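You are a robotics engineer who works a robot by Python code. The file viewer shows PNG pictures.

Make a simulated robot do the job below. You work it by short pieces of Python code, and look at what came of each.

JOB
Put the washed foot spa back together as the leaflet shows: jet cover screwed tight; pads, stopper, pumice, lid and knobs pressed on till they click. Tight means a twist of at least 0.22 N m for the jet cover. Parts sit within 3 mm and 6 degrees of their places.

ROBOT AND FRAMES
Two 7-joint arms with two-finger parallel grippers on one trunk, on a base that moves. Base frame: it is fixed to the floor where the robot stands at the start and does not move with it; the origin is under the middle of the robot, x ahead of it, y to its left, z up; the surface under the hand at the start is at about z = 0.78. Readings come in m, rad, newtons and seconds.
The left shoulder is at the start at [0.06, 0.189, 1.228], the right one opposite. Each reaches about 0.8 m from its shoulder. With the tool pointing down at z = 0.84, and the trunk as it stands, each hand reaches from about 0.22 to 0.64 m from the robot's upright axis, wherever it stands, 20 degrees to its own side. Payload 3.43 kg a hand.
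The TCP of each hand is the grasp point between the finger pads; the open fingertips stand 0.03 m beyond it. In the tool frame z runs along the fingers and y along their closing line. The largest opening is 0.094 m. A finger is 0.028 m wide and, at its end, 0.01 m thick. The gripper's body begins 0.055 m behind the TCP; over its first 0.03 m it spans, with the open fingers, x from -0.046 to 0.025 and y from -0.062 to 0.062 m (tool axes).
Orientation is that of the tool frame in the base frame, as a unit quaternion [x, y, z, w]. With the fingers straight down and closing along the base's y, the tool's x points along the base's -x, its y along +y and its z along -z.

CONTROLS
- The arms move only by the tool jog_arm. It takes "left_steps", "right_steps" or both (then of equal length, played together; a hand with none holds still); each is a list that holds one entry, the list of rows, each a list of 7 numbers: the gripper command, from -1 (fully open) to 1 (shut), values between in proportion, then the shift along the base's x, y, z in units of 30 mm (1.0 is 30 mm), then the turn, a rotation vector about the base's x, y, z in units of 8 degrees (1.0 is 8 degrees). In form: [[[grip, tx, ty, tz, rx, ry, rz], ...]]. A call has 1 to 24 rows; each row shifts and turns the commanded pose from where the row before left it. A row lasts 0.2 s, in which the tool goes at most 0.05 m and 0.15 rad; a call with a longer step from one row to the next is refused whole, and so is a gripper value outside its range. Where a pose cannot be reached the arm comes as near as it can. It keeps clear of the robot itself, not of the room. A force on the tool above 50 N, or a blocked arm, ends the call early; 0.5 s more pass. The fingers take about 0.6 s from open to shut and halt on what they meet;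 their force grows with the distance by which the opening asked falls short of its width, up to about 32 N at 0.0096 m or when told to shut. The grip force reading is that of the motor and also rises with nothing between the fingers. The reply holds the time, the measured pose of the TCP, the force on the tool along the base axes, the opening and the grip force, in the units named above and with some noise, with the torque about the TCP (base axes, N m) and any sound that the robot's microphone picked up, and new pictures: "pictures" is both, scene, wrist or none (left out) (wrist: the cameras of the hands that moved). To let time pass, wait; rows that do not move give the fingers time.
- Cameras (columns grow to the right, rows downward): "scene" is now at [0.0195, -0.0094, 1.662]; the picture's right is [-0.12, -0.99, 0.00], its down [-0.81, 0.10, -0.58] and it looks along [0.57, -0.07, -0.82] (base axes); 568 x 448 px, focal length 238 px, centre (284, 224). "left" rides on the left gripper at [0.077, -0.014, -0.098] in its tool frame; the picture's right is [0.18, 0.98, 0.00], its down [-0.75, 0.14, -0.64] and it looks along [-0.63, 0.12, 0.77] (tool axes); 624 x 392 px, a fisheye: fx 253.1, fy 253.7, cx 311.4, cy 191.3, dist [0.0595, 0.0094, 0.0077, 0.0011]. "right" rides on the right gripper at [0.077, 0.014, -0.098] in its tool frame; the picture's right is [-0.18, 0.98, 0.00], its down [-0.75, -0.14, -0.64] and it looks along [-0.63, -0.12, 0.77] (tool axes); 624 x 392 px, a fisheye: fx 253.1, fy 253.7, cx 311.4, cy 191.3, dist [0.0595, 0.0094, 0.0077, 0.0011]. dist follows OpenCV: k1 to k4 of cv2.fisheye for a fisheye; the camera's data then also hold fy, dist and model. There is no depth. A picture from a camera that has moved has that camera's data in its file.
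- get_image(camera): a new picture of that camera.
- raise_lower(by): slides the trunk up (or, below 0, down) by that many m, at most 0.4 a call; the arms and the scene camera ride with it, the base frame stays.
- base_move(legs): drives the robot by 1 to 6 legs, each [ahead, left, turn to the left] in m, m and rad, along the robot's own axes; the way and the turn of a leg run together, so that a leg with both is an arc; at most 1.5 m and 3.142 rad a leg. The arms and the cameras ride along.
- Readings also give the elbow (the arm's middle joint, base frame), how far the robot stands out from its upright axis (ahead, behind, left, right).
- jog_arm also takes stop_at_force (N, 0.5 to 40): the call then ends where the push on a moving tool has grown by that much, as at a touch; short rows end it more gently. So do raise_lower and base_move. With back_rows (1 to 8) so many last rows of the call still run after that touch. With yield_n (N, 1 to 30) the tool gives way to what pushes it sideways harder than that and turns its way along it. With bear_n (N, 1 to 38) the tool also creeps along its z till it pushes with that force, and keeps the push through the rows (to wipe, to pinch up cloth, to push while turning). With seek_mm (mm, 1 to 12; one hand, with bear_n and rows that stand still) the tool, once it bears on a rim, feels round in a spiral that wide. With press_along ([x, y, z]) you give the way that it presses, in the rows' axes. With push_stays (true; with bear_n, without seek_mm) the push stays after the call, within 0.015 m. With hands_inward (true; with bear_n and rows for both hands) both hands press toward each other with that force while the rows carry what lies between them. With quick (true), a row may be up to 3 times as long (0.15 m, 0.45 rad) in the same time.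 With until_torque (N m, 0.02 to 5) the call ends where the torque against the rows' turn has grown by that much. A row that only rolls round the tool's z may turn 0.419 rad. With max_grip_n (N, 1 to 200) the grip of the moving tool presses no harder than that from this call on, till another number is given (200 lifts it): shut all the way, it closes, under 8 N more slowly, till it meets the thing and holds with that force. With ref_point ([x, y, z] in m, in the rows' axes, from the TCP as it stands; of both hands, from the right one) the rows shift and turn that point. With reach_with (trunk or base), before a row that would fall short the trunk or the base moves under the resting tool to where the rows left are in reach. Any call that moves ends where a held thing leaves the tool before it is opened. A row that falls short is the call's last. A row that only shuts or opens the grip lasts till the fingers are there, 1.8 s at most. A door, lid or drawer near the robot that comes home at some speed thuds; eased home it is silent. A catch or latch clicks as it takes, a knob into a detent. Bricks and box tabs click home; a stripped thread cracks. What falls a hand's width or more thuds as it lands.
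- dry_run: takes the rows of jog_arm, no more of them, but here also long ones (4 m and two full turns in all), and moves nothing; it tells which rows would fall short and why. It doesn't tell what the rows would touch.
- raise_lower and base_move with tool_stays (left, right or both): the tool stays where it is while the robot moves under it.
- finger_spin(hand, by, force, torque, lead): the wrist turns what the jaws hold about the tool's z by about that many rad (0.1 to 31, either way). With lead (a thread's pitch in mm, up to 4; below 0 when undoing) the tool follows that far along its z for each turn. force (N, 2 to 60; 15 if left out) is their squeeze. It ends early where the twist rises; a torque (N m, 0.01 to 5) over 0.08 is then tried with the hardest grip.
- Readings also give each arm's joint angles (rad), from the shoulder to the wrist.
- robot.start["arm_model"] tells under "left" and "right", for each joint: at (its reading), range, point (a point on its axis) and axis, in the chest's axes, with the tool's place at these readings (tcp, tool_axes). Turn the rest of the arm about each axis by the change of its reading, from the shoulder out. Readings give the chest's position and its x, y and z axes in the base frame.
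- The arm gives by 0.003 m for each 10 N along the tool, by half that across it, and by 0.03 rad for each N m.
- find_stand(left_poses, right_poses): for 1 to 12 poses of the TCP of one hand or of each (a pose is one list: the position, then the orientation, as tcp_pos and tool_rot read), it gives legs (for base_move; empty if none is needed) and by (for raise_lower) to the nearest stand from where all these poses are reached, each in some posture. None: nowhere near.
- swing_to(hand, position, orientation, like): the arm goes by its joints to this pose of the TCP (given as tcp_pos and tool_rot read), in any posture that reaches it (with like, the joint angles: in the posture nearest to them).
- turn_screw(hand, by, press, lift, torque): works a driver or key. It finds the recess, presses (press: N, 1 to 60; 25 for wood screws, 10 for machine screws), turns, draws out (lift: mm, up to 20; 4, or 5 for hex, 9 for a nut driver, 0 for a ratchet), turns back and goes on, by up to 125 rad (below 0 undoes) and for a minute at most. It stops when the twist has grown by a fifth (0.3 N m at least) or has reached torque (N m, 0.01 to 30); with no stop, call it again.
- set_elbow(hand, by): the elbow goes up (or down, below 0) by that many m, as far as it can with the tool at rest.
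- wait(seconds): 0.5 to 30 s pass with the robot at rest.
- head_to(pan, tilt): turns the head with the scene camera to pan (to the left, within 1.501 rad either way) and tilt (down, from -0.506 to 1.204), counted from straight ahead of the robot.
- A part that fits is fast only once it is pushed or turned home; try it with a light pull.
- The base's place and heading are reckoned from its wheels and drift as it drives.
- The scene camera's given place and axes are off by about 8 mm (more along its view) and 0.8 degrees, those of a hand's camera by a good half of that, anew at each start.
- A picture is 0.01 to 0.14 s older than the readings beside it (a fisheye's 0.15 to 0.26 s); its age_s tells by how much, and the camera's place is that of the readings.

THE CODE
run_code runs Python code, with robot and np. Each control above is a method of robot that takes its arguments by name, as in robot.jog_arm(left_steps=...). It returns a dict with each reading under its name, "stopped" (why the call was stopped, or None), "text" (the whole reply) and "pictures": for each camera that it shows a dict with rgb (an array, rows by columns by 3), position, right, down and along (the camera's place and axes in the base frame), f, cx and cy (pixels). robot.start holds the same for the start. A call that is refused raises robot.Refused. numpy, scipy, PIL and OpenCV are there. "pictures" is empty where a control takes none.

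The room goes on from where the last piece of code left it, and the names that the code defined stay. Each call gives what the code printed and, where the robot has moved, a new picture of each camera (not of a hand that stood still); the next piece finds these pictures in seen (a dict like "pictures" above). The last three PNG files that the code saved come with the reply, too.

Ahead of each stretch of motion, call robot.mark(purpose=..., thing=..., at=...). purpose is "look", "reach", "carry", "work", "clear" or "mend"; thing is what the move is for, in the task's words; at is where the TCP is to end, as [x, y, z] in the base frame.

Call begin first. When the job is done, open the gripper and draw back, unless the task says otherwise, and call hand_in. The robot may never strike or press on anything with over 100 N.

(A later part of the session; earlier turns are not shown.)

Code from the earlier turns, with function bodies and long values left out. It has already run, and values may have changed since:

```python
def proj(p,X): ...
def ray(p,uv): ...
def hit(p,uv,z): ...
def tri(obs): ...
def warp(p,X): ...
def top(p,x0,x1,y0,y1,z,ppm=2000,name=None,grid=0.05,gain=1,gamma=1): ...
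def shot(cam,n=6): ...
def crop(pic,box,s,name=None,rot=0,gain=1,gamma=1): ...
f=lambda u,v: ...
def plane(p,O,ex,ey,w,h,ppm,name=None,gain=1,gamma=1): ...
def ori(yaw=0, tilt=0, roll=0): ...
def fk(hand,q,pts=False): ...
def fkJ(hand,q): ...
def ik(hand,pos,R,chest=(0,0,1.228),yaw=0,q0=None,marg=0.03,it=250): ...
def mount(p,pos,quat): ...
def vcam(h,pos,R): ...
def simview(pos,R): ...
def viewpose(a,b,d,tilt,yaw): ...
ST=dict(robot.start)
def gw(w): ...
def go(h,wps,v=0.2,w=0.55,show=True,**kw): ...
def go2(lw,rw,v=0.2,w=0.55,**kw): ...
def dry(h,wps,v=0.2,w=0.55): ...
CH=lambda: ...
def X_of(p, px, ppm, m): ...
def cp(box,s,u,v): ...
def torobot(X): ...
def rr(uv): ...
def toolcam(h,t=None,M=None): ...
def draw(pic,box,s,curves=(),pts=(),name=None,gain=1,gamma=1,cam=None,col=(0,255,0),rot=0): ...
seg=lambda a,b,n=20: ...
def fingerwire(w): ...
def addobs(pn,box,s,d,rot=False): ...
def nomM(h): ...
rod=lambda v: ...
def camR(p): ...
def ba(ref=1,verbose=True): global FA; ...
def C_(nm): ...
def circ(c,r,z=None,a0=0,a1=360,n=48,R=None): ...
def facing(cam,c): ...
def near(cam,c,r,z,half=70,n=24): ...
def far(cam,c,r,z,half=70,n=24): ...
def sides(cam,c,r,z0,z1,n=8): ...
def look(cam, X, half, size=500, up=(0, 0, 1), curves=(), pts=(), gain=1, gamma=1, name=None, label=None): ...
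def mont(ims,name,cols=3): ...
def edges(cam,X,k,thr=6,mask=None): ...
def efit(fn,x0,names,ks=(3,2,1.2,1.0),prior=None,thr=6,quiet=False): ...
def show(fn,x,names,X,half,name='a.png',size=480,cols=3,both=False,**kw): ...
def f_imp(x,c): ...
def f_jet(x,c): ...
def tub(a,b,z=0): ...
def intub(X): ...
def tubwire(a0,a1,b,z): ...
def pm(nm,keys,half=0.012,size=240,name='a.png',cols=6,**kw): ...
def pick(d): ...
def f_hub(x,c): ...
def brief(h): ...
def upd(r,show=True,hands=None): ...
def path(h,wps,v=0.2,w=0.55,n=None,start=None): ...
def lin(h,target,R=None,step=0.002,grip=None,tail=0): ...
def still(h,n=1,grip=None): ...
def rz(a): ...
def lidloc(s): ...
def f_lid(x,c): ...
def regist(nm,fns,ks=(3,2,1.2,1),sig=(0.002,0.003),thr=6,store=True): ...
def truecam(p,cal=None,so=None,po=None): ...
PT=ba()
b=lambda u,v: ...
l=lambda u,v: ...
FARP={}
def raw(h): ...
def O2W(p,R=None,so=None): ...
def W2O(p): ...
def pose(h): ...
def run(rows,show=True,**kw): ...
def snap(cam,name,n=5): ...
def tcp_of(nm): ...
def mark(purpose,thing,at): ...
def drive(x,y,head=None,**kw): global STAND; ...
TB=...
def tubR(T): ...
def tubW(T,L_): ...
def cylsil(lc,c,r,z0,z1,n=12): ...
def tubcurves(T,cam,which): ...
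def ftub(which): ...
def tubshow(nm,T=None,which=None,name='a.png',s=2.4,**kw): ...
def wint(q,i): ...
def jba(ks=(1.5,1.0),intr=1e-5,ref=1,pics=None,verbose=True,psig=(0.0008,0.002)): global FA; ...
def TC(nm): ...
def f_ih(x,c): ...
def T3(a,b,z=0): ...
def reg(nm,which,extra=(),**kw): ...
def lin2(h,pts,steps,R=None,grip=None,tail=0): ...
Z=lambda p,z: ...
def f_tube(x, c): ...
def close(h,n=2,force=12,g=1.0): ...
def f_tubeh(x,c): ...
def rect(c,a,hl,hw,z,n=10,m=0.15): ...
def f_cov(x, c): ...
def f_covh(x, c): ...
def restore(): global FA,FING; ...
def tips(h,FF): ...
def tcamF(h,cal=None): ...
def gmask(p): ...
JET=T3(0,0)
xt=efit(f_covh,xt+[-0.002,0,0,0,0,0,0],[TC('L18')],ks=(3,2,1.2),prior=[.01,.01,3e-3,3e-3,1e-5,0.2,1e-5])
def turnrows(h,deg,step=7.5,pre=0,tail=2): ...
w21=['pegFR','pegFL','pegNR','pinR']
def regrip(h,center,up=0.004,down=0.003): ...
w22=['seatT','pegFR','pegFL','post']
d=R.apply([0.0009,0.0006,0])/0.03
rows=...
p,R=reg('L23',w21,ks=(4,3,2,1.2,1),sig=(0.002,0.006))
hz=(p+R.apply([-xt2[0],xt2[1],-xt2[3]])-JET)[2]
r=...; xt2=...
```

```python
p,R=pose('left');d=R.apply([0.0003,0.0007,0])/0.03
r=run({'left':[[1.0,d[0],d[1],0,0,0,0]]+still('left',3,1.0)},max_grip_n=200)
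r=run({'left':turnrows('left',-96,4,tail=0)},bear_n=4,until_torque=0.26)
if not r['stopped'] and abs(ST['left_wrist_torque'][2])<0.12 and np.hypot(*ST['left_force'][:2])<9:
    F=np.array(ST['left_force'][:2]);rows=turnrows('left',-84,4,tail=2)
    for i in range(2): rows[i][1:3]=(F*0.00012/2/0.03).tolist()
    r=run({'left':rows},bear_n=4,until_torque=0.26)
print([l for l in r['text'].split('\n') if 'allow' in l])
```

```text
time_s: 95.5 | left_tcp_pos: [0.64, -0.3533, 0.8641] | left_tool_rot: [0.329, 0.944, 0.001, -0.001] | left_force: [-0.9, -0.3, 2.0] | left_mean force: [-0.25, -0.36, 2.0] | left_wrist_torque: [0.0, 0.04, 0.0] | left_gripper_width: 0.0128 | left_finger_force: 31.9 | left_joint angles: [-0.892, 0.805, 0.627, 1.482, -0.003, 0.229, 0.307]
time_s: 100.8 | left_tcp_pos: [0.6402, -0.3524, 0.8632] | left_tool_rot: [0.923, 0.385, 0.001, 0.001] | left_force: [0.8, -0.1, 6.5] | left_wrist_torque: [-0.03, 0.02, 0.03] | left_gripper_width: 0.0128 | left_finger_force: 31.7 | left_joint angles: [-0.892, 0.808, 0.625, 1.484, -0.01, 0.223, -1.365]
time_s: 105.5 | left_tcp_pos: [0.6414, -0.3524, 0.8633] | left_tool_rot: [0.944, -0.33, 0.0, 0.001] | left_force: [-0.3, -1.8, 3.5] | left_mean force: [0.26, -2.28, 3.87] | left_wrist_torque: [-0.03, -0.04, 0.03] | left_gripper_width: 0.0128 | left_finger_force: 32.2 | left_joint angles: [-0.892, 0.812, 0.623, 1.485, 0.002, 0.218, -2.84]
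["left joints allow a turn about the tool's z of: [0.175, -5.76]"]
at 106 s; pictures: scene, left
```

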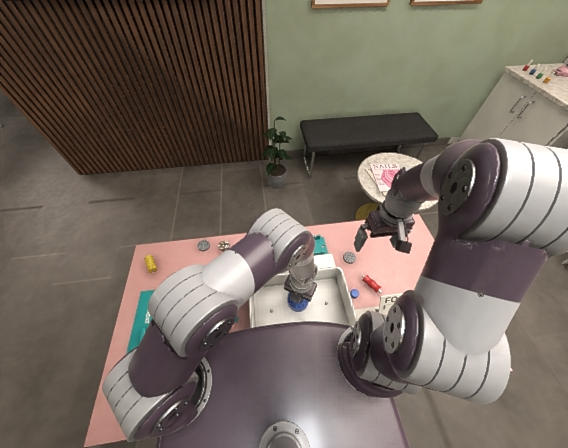

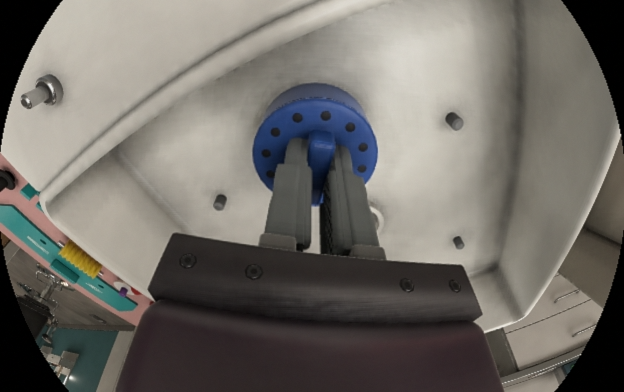

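```python
L25=snap('left','L25')
p,R=reg('L25',w21,ks=(4,3,2,1.2,1),sig=(0.002,0.006))
xt2=efit(f_covh,xt2,[TC('L25')],ks=(3,2,1.2),prior=[.01,.01,3e-3,3e-3,1e-5,0.2,1e-5])
hz=(p+R.apply([-xt2[0],xt2[1],-xt2[3]])-JET)
print('cover top - floor mm',(hz*1000).round(2))
if hz[2]<0.0352:
    r=run({'left':regrip('left',JET)})
    L26=snap('left','L26')
    xt2=efit(f_covh,xt2,[TC('L26')],ks=(3,2,1.2),prior=[.01,.01,3e-3,3e-3,1e-5,0.2,1e-5])
```

```text
L25 n 90 mad 0.1 true tcp [ 0.6375 -0.3545  0.8627] true-read mm [-3.9 -2.1 -0.6] rot mrad [ 0.3 -0.7 -2.2]
fit [ 0.0001  0.0008 -0.0679 -0.0342  0.0387 -0.0045  0.03  ] n 82 of 134 mad px 0.2
cover top - floor mm [ 0.13 -0.19 34.25]
time_s: 109.4 | left_tcp_pos: [0.6387, -0.3527, 0.8624] | left_tool_rot: [0.33, 0.944, 0.002, -0.001] | left_force: [0.2, -0.8, 0.0] | left_wrist_torque: [-0.03, -0.01, 0.0] | left_gripper_width: 0.03 | left_finger_force: 0.1 | left_joint angles: [-0.894, 0.815, 0.62, 1.484, -0.007, 0.225, 0.311]
fit [ 0.0003  0.0011 -0.0675 -0.0342  0.0387 -0.0009  0.03  ] n 74 of 134 mad px 0.11
at 109 s; pictures: scene, left
```

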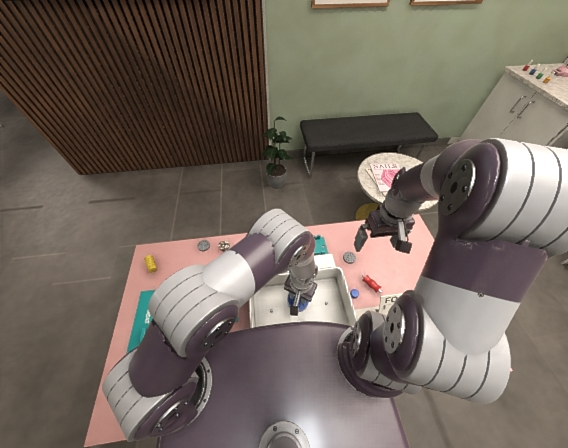

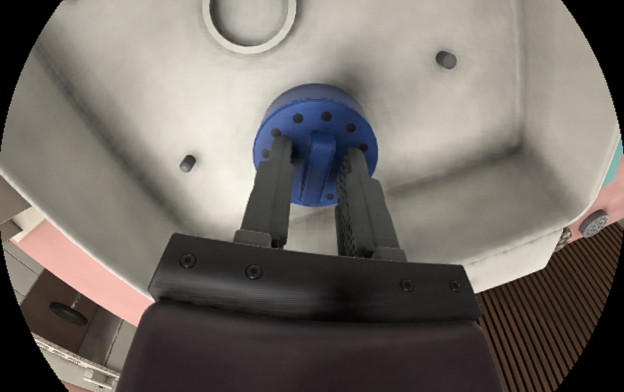

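```python
p,R=pose('left');d=R.apply([-0.0003,0.0003,0])/0.03
r=run({'left':[[1.0,d[0],d[1],0,0,0,0]]+still('left',3,1.0)},max_grip_n=200)
r=run({'left':turnrows('left',-72,3,tail=0)},bear_n=4,until_torque=0.28)
print(r['text'])
```

```text
time_s: 110.6 | left_tcp_pos: [0.6395, -0.3533, 0.8627] | left_tool_rot: [0.33, 0.944, 0.003, -0.002] | left_force: [-2.3, -0.8, -0.2] | left_mean force: [-0.49, -0.51, -0.19] | left_wrist_torque: [0.0, 0.0, 0.02] | left_gripper_width: 0.0129 | left_finger_force: 32.0 | left_joint angles: [-0.892, 0.815, 0.618, 1.482, -0.007, 0.229, 0.309]
time_s: 113.5 | left_tcp_pos: [0.6395, -0.3533, 0.8624] | left_tool_rot: [0.521, 0.854, 0.002, -0.001] | left_force: [0.4, -0.4, -1.1] | left_wrist_torque: [-0.05, -0.01, -0.18] | left_gripper_width: 0.0129 | left_finger_force: 32.2 | left_joint angles: [-0.894, 0.815, 0.618, 1.484, -0.014, 0.225, -0.103] | stopped in row 9 (left hand): the torque grew by the amount asked; the commanded pose is now the measured one
STOPPED stopped in row 9 (left hand): the torque grew by the amount asked; the commanded pose is now the measured one
time_s: 113.5
left_tcp_pos: [0.6395, -0.3533, 0.8624]
left_tool_rot: [0.521, 0.854, 0.002, -0.001]
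left_force: [0.4, -0.4, -1.1]
left_wrist_torque: [-0.05, -0.01, -0.18]
left_gripper_width: 0.0129
left_finger_force: 32.2
left_joint angles: [-0.894, 0.815, 0.618, 1.484, -0.014, 0.225, -0.103]
left_elbow: [0.5849, -0.2737, 1.3268]
right_tcp_pos: [0.6534, -0.5602, 1.1311]
right_tool_rot: [0.041, 0.999, 0.0, 0.002]
right_force: [0.1, 0.5, 0.4]
right_wrist_torque: [0.01, -0.01, 0.01]
right_gripper_width: 0.0941
right_finger_force: 0.0
right_joint angles: [0.414, -0.101, 0.522, 1.995, 0.0, 0.719, -0.415]
right_elbow: [0.4674, -0.4607, 1.5154]
left joints allow a turn about the tool's z of: [2.793, -2.967]
trunk travel left (down, up): [-0.8, 0.19]
robot x, y, heading: [0.3542, -0.2262, -0.086]
stands out: [0.376, 0.255, 0.28, 0.368]
chest position: [0.3564, -0.2285, 1.2275]
chest axes: [[0.9964, -0.0844, -0.001], [0.0844, 0.9964, 0.0013], [0.0009, -0.0014, 1.0]]
head pan, tilt: [-0.12, 0.953]
stopped in row 9 (left hand): the torque grew by the amount asked; the commanded pose is now the measured one
at 113 s; pictures: scene, left
```

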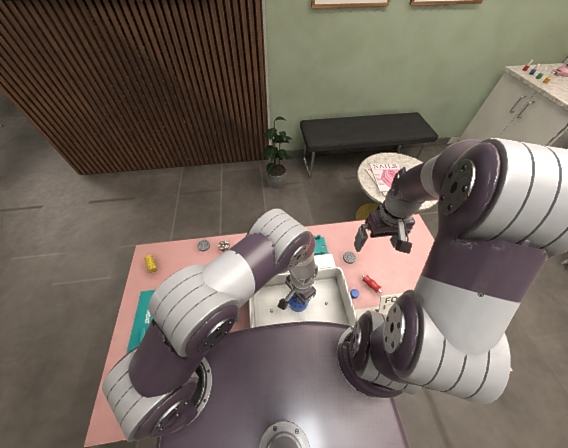

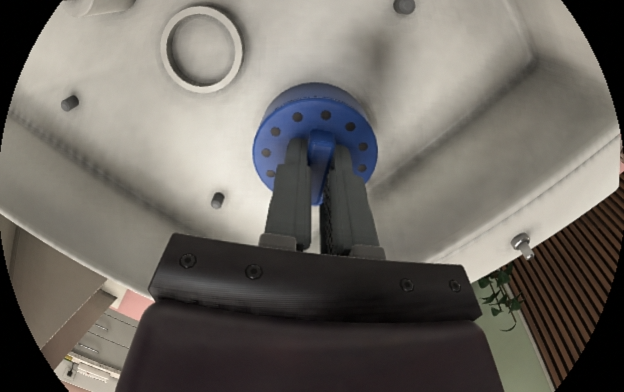

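```python
for i in range(5):
    r=run({'left':[[1.0,0,0,0,0,0,-0.8/8]]+still('left',2)},show=False)
    print(ST['left_wrist_torque'],ST['left_joint angles'][6],ST['left_gripper_width'],[l for l in r['text'].split('\n') if 'sound' in l or 'heard' in l])
    if ST['left_wrist_torque'][2]>0.29: break
```

```text
[-0.04, -0.03, 0.21] -0.108 0.0129 []
[-0.09, -0.01, 0.32] -0.124 0.0129 []
at 115 s; pictures: scene
```

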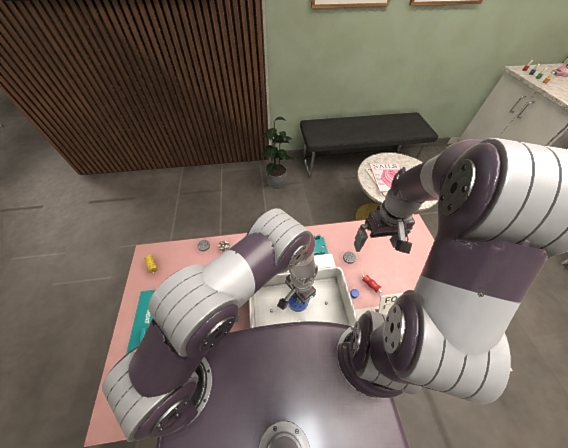

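```python
L27=snap('left','L27');p,R=reg('L27',['seatT','pegFR','pegNR','pinL'],ks=(4,3,2,1.2,1),sig=(0.002,0.006))
xt2=efit(f_covh,xt2,[TC('L27')],ks=(3,2,1.2),prior=[.01,.01,3e-3,3e-3,1e-5,0.2,1e-5]);print((p+R.apply([-xt2[0],xt2[1],-xt2[3]])-JET)*1000)
R27=snap('right','R27');regist('R27',[(ftub(['pegFR','pinR']),TB)])
ims=[look(C_(nm),FARP['pumice'],0.035,380,gain=1.3) for nm in['L16','L17','L18','L3']]+[look(C_(nm),FARP['heel1'],0.035,380,gain=1.3) for nm in['L16','L17','L18','L22']]+[look(C_(nm),PT['stopper'],0.03,380,gain=2) for nm in['L2','L4','L20','L21']]
mont(ims,'a.png',4)
pc=(PT['padh1']+PT['padh2'])/2
mont([look(C_(nm),pc+[0.03,0,0],0.15,750,gain=1.3) for nm in['L1','L6']]+[look(C_(nm),[0.85,-0.41,0.785],0.15,750,gain=1.3) for nm in['L9','R16']],'b.png',2)
```

```text
L27 n 174 mad 0.1 true tcp [ 0.636  -0.3554  0.8623] true-read mm [-3.5 -2.2 -0.1] rot mrad [-1.2  0.6 -4. ]
fit [-0.0003  0.0008 -0.067  -0.034   0.0387  0.0009  0.03  ] n 82 of 134 mad px 0.18
[-0.1883  0.3505 34.1012]
R27 n 48 mad 0.1 true tcp [ 0.6489 -0.5611  1.131 ] true-read mm [-4.  -1.1 -0.3] rot mrad [-1.1 -1.8 -4.3]
at 115 s; pictures: a.png, b.png
```

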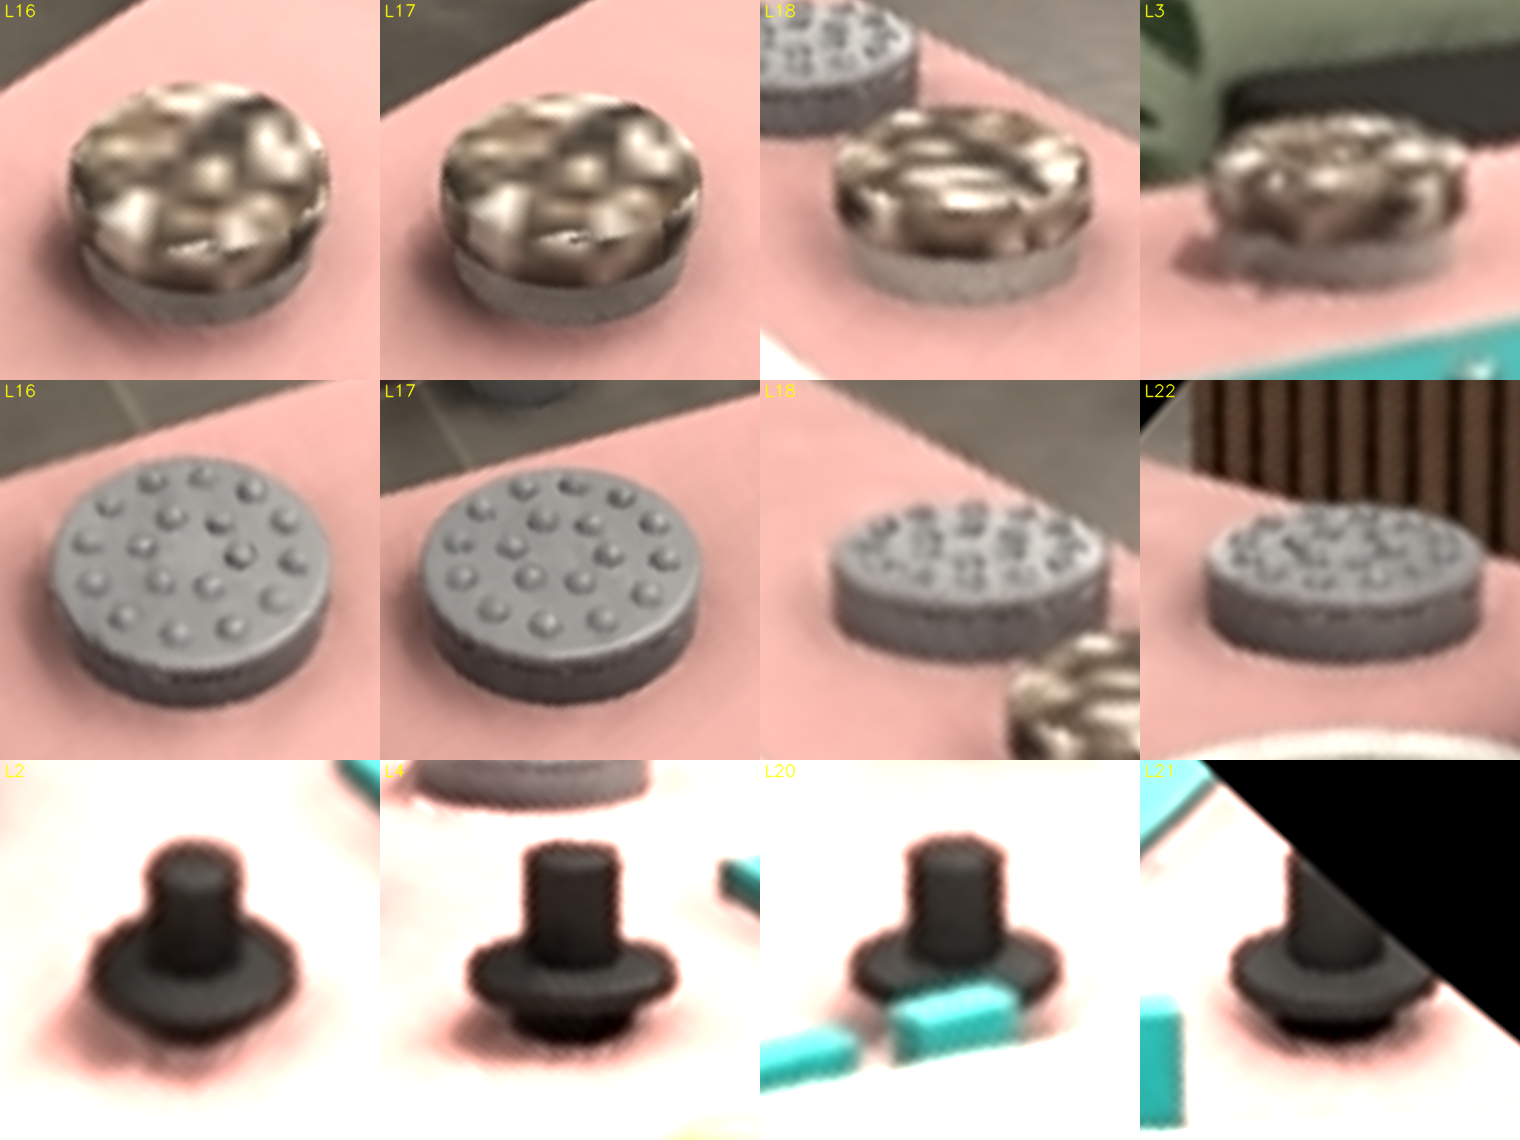

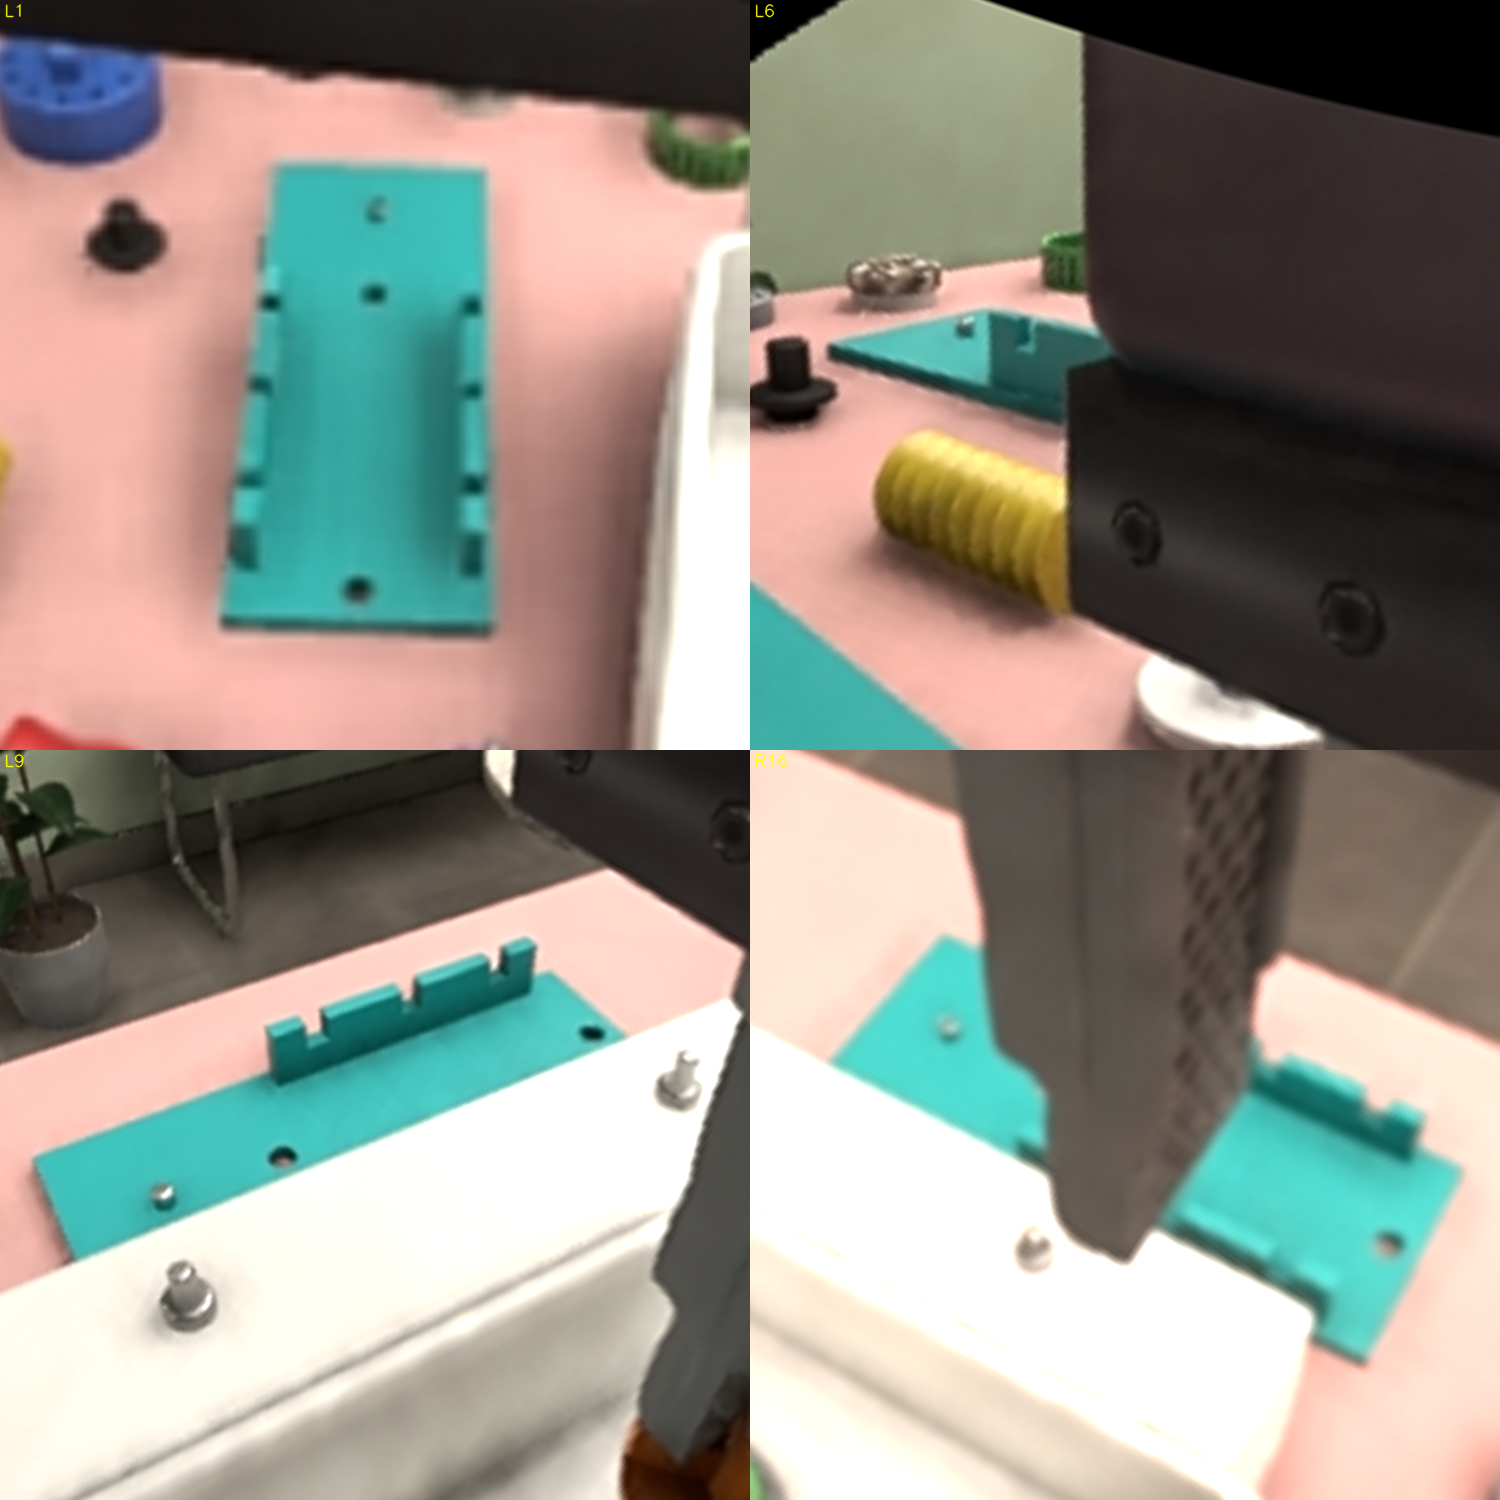

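```python
c=C_('L9');look(c,[0.85,-0.41,0.785],0.15,750);v9=look.vc
zt=0.7815
h1=hit(v9,(592,283),zt);h2=hit(v9,(282,407),zt);u=(h1-h2)/np.linalg.norm(h1-h2);a2=np.arctan2(u[1],u[0]);print(h1,h2,np.linalg.norm(h1-h2),np.degrees(a2))
loc=lambda X:(X-h1)@rz(a2)
for nm,uv in[('corner heel far',(35,407)),('corner roller far',(551,222)),('rail foot a',(276,335)),('rail foot b',(531,245)),('pin base',(163,452))]: print(nm,loc(hit(v9,uv,zt)))
vin=loc(hit(v9,(276,335),zt))[1]
def onv(vc,uv,O,a,vv):
    d=ray(vc,uv)@rz(a);o=(vc['position']-O)@rz(a);return o+d*(vv-o[1])/d[1]
for nm,uv in[('top a',(272,287)),('n3 l',(304,277)),('n3 r',(325,271)),('n3 floor',(315,293)),('n2 l',(402,244)),('n2 r',(419,238)),('n1 l',(492,213)),('n1 r',(507,208)),('top b',(536,198))]: print(nm,onv(v9,uv,h1,a2,vin))
top(C_('L9'),0.78,0.93,-0.56,-0.27,0.803,5000,'a.png',0.02,gain=1.3)
top(C_('L1'),0.59,0.88,-0.15,0.0,0.803,4000,'b.png',0.02,gain=1.3)
```

```text
[ 0.8461 -0.5247  0.7815] [ 0.8583 -0.3719  0.7815] 0.15326371281355639 -94.54803483531512
corner heel far [-0.2377  0.0474  0.    ]
corner roller far [0.0114 0.0456 0.    ]
rail foot a [-0.1378  0.0385  0.    ]
rail foot b [-0.0076  0.0358  0.    ]
pin base [-0.202   0.0012  0.    ]
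top a [-0.1374  0.0385  0.0263]
n3 l [-0.1231  0.0385  0.0257]
n3 r [-0.1135  0.0385  0.025 ]
n3 floor [-0.1186  0.0385  0.0152]
n2 l [-0.0766  0.0385  0.025 ]
n2 r [-0.0682  0.0385  0.025 ]
n1 l [-0.0304  0.0385  0.0246]
n1 r [-0.0223  0.0385  0.0244]
top b [-0.0064  0.0385  0.0243]
at 115 s; pictures: a.png, b.png
```

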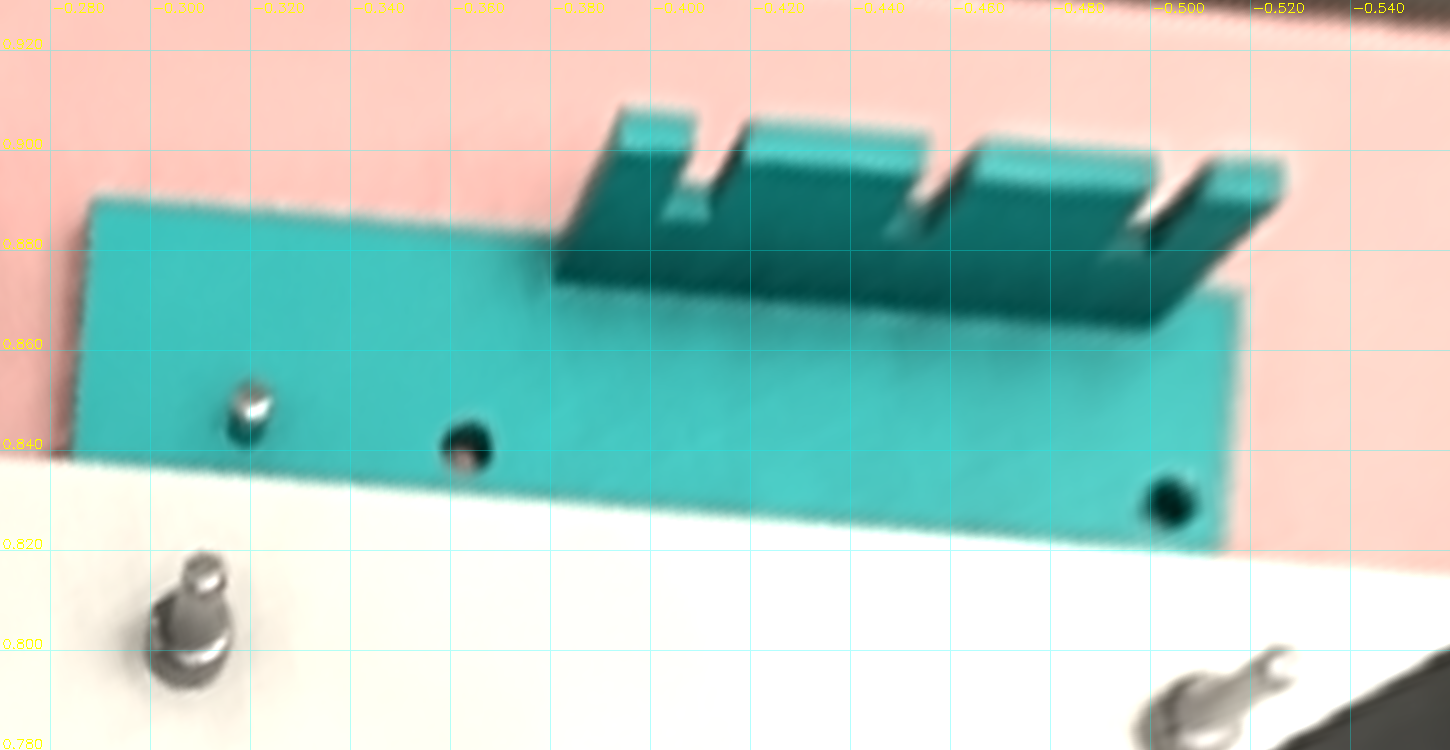

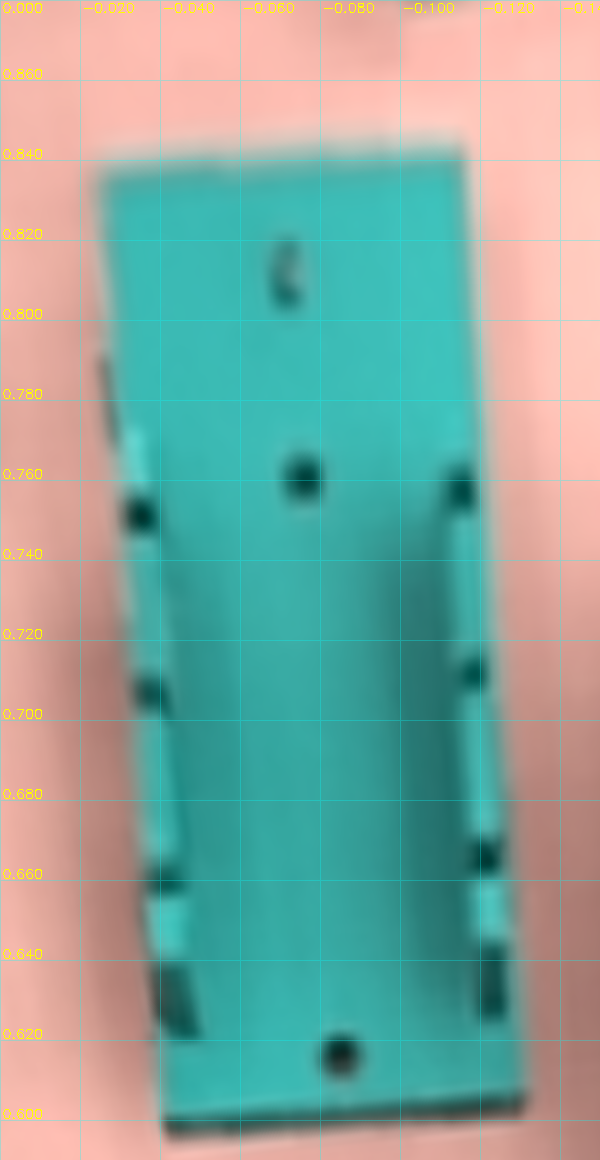

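```python
PD=dict(u0=0.012,u1=-0.236,hw=0.047,th=0.005,h2=-0.152,hr=0.0054,pu=-0.2025,pr=0.0038,ph=0.007,vi=0.038,vo=0.045,rh=0.0255,ra=-0.007,rb=-0.137,n0=-0.026,nd=-0.046,nw=0.009,nf=0.015)
def padcurves(O,R,c,which,D=PD):
    lc={'position':(c['position']-O)@R};q=lc['position'];out=[]
    if 'h1' in which: out+=[circ([0,0,0],D['hr'],n=20)]
    if 'h2' in which: out+=[circ([D['h2'],0,0],D['hr'],n=20)]
    if 'e0' in which: out+=[seg([D['u0'],-0.043,-D['th']*(q[0]>D['u0'])],[D['u0'],0.043,-D['th']*(q[0]>D['u0'])],16)]
    if 'e1' in which: out+=[seg([D['u1'],-0.043,-D['th']*(q[0]<D['u1'])],[D['u1'],0.043,-D['th']*(q[0]<D['u1'])],16)]
    for s,t in((1,'L'),(-1,'R')):
        z=-D['th']*(s*q[1]>D['hw'])
        if 's'+t in which: out+=[seg([D['u1']+0.004,s*D['hw'],z],[D['rb']-0.012,s*D['hw'],z],16)]
        if 'r'+t in which:
            vis=D['vi'] if s*q[1]<D['vi'] else D['vo'];hid=D['vo'] if s*q[1]<D['vi'] else D['vi']
            for k in(0,1):
                a=D['n0']+k*D['nd']-0.008;b=a+D['nd']+0.016
                out+=[seg([a,s*vis,D['rh']],[b,s*vis,D['rh']],10)]
                if s*q[1]<D['vi']: out+=[seg([a,s*hid,D['rh']],[b,s*hid,D['rh']],10)]
            if s*q[1]<D['vi']-0.02: out+=[seg([D['ra']-0.005,s*D['vi'],0],[D['rb']+0.005,s*D['vi'],0],16)]
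    if 'pin' in which: out+=[near(lc,(D['pu'],0),D['pr'],0,80,10),far(lc,(D['pu'],0),D['pr'],D['ph'],80,10)]
    return [X@R.T+O for X in out]
PV={'L9':['h1','h2','e1','sL','rL','pin'],'L12':['h2','e1','sL','sR','pin'],'R16':['h1','e0','e1']}
pk=['u0','u1','hw','h2','hr','pu','vi','vo','rh','th']
def f_pad(x,c):
    D=dict(PD);D.update(zip(pk,x[4:]));return padcurves(x[:3],rz(x[3]),c,PV[c['name']],D)
xp2=efit(f_pad,np.r_[0.846,-0.5235,0.7815,a2,[PD[k] for k in pk]],list(PV),ks=(3,2,1.2),prior=[.01,.01,.003,.11]+[0.002]*10)
show(f_pad,xp2,list(PV),[0.85,-0.41,0.785],0.15,'a.png',size=520,gain=1.2)
def f_disc(x,c): # x,y,z0,z1,r0,r1
    return [near(c,x,x[4],x[2],65),far(c,x,x[5],x[3],88)]
xpu=efit(f_disc,[0.9335,-0.107,0.777,0.795,0.022,0.0235],['L16','L17','L18'],ks=(3,2,1.2))
show(f_disc,xpu,['L16','L17','L18'],FARP['pumice'],0.035,'b.png')
Q=lambda p,y:[*W2O(p).tolist(),*ori(y).as_quat().tolist()]
print(robot.find_stand(left_poses=[Q([0.411,-0.108,0.83],-5),Q([0.403,-0.335,0.848],-20),Q([0.797,0.036,0.826],-20),Q([0.473,-0.34,0.87],-45)])['text'])
print(robot.find_stand(left_poses=[Q([0.411,-0.108,0.83],-5),Q([0.403,-0.335,0.848],-20),Q([0.473,-0.34,0.87],-45)])['text'])
```

```text
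fit [ 0.8457 -0.5237  0.782  -1.6514  0.0121 -0.2375  0.0478 -0.1529  0.0052 -0.2012  0.037   0.0449  0.0272  0.001 ] n 252 of 288 mad px 0.12
fit [ 0.9343 -0.1068  0.7759  0.7923  0.023   0.0237] n 116 of 144 mad px 0.29
legs: [[-0.075, 0.075, 0.0], [0.0, 0.0, -0.524]]
by: 0.1
legs: [[-0.15, 0.0, 0.0]]
by: 0.0
at 115 s; pictures: scene, a.png, b.png
```

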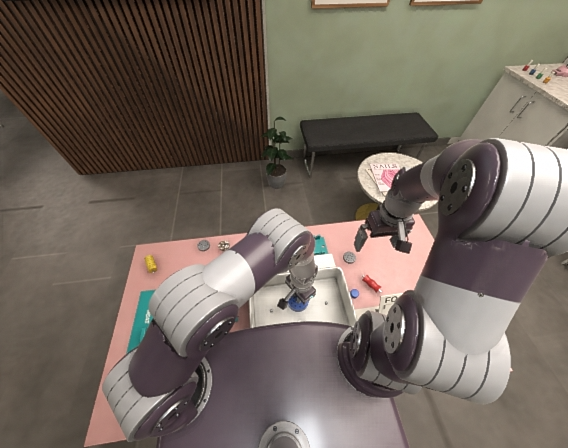

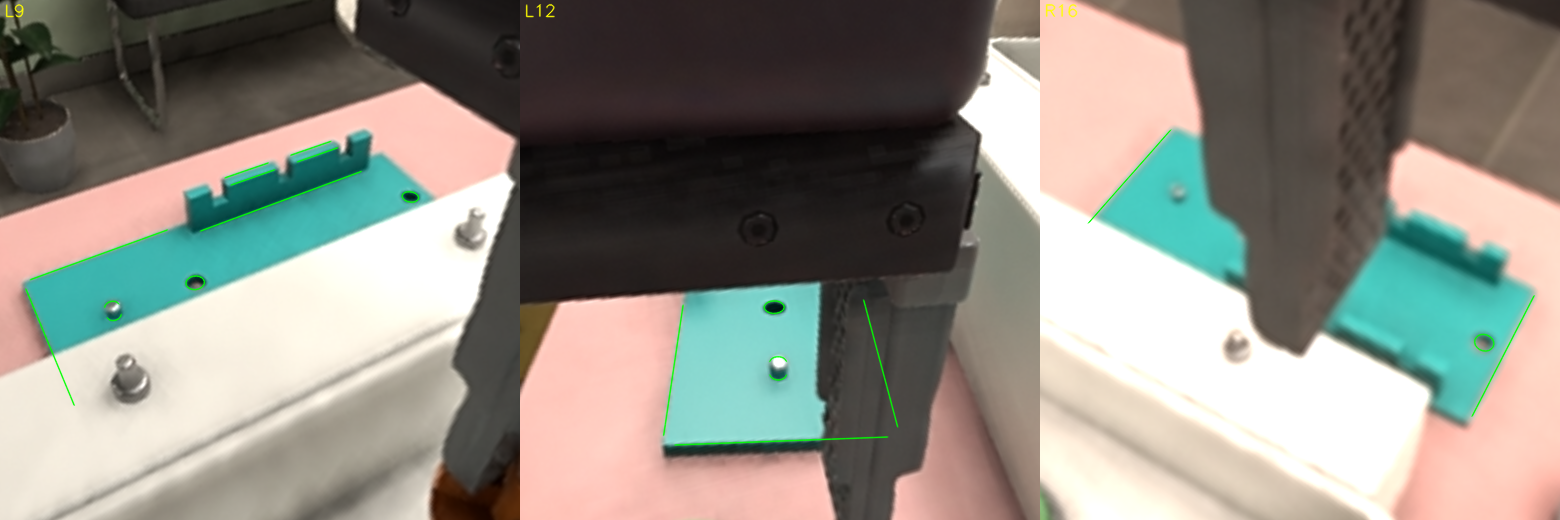

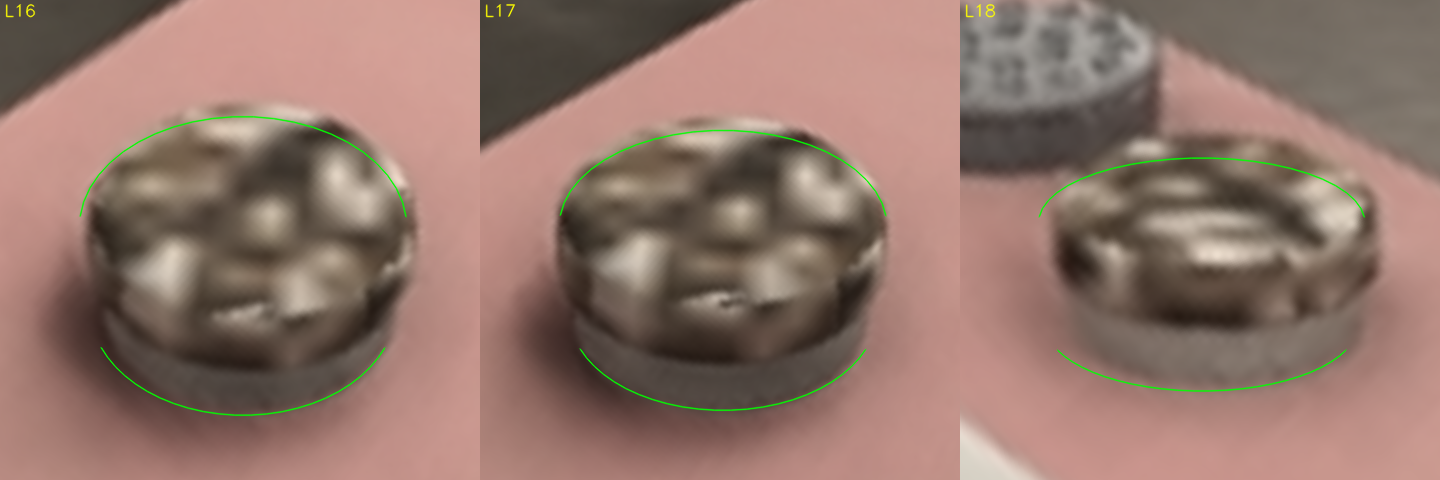

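```python
PD.update(zip(pk,xp2[4:]));PD.update(th=0.005,h2=-0.152,vi=0.0372,vo=0.045,rh=0.0265,u1=-0.2368,hw=0.0474,pu=-0.2008)
G2=xp2[:3]+rz(xp2[3])@[-0.095,0.041,0];y2=np.degrees(xp2[3]);print(G2,y2)
p,R=pose('left');pr,Rr=pose('right')
run({'left':still('left',2,gw(0.034))},show=False)
PU=np.array([0.9343,-0.1075,0.776]);Rpu=ori(-50)
mark('reach','pumice',Z(PU,0.815))
lw=[(Z(p,0.90),None,None,0.14),(Z(p+[0.02,0.03,0],0.95),None,gw(0.068)),(Z(PU-[0.04,0.03,0],0.945),Rpu),(Z(PU,0.865),Rpu,None,0.12)]
rw=[((0.80,-0.53,1.05),ori(-55),gw(0.03)),(Z(G2,0.95),ori(y2)),(Z(G2,0.875),ori(y2),None,0.12)]
dry('left',lw);dry('right',rw)
r=go2(lw,rw,v=0.2,w=0.65)
L28=snap('left','L28');R28=snap('right','R28')
xpu=efit(f_disc,[0.9343,-0.1075,0.776,0.796,0.0215,0.0232],['L28'],ks=(3,2,1.2),prior=[.01,.01,1e-5,1e-3,1e-3,1e-3])
show(f_disc,xpu,['L28'],Z(PU,0.787),0.04,'a.png',both=True);print(pose('left')[0])
PV['R28']=['h1','h2','e0','sR','rR','pin']
def f_padp(which): return lambda x,c:padcurves(x[:3],rz(x[3])@(rod([x[4],x[5],0]) if len(x)>4 else np.eye(3)),c,which)
xq=efit(f_padp(PV['R28']),xp2[:4],['R28'],ks=(4,3,2,1.2),prior=[.01,.01,.002,.11])
draw(R28,(100,0,520,260),3.4,f_padp(PV['R28']+['rL'])(xq,C_('R28')),cam=C_('R28'),name='b.png');print(pose('right')[0])
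```

```text
[ 0.8942 -0.4323  0.782 ] -94.61936460566288
every row is in reach
every row is in reach
time_s: 119.7 | left_tcp_pos: [0.9363, -0.1048, 0.8636] | left_tool_rot: [0.423, 0.906, -0.001, 0.001] | left_force: [0.8, -0.3, 0.3] | left_wrist_torque: [-0.02, 0.01, 0.04] | left_gripper_width: 0.0677 | left_finger_force: 0.1 | left_joint angles: [-0.033, 1.204, 0.304, 0.956, 0.005, 0.672, -0.759] | right_tcp_pos: [0.8977, -0.4287, 0.876] | right_tool_rot: [0.733, 0.68, -0.002, -0.001] | right_force: [-0.4, 0.2, -0.1] | right_wrist_torque: [0.0, -0.01, 0.0] | right_gripper_width: 0.0304 | right_finger_force: 0.1 | right_joint angles: [-0.068, 1.108, 0.398, 0.972, -0.003, 0.667, 1.634]
fit [ 0.9382 -0.1086  0.776   0.7873  0.024   0.0243] n 47 of 48 mad px 0.19
[ 0.9332 -0.1075  0.8641]
fit [ 0.8459 -0.5224  0.7841 -1.6427] n 73 of 148 mad px 0.24
[ 0.8945 -0.4313  0.8763]
at 120 s; pictures: scene, right, left, a.png, b.png
```

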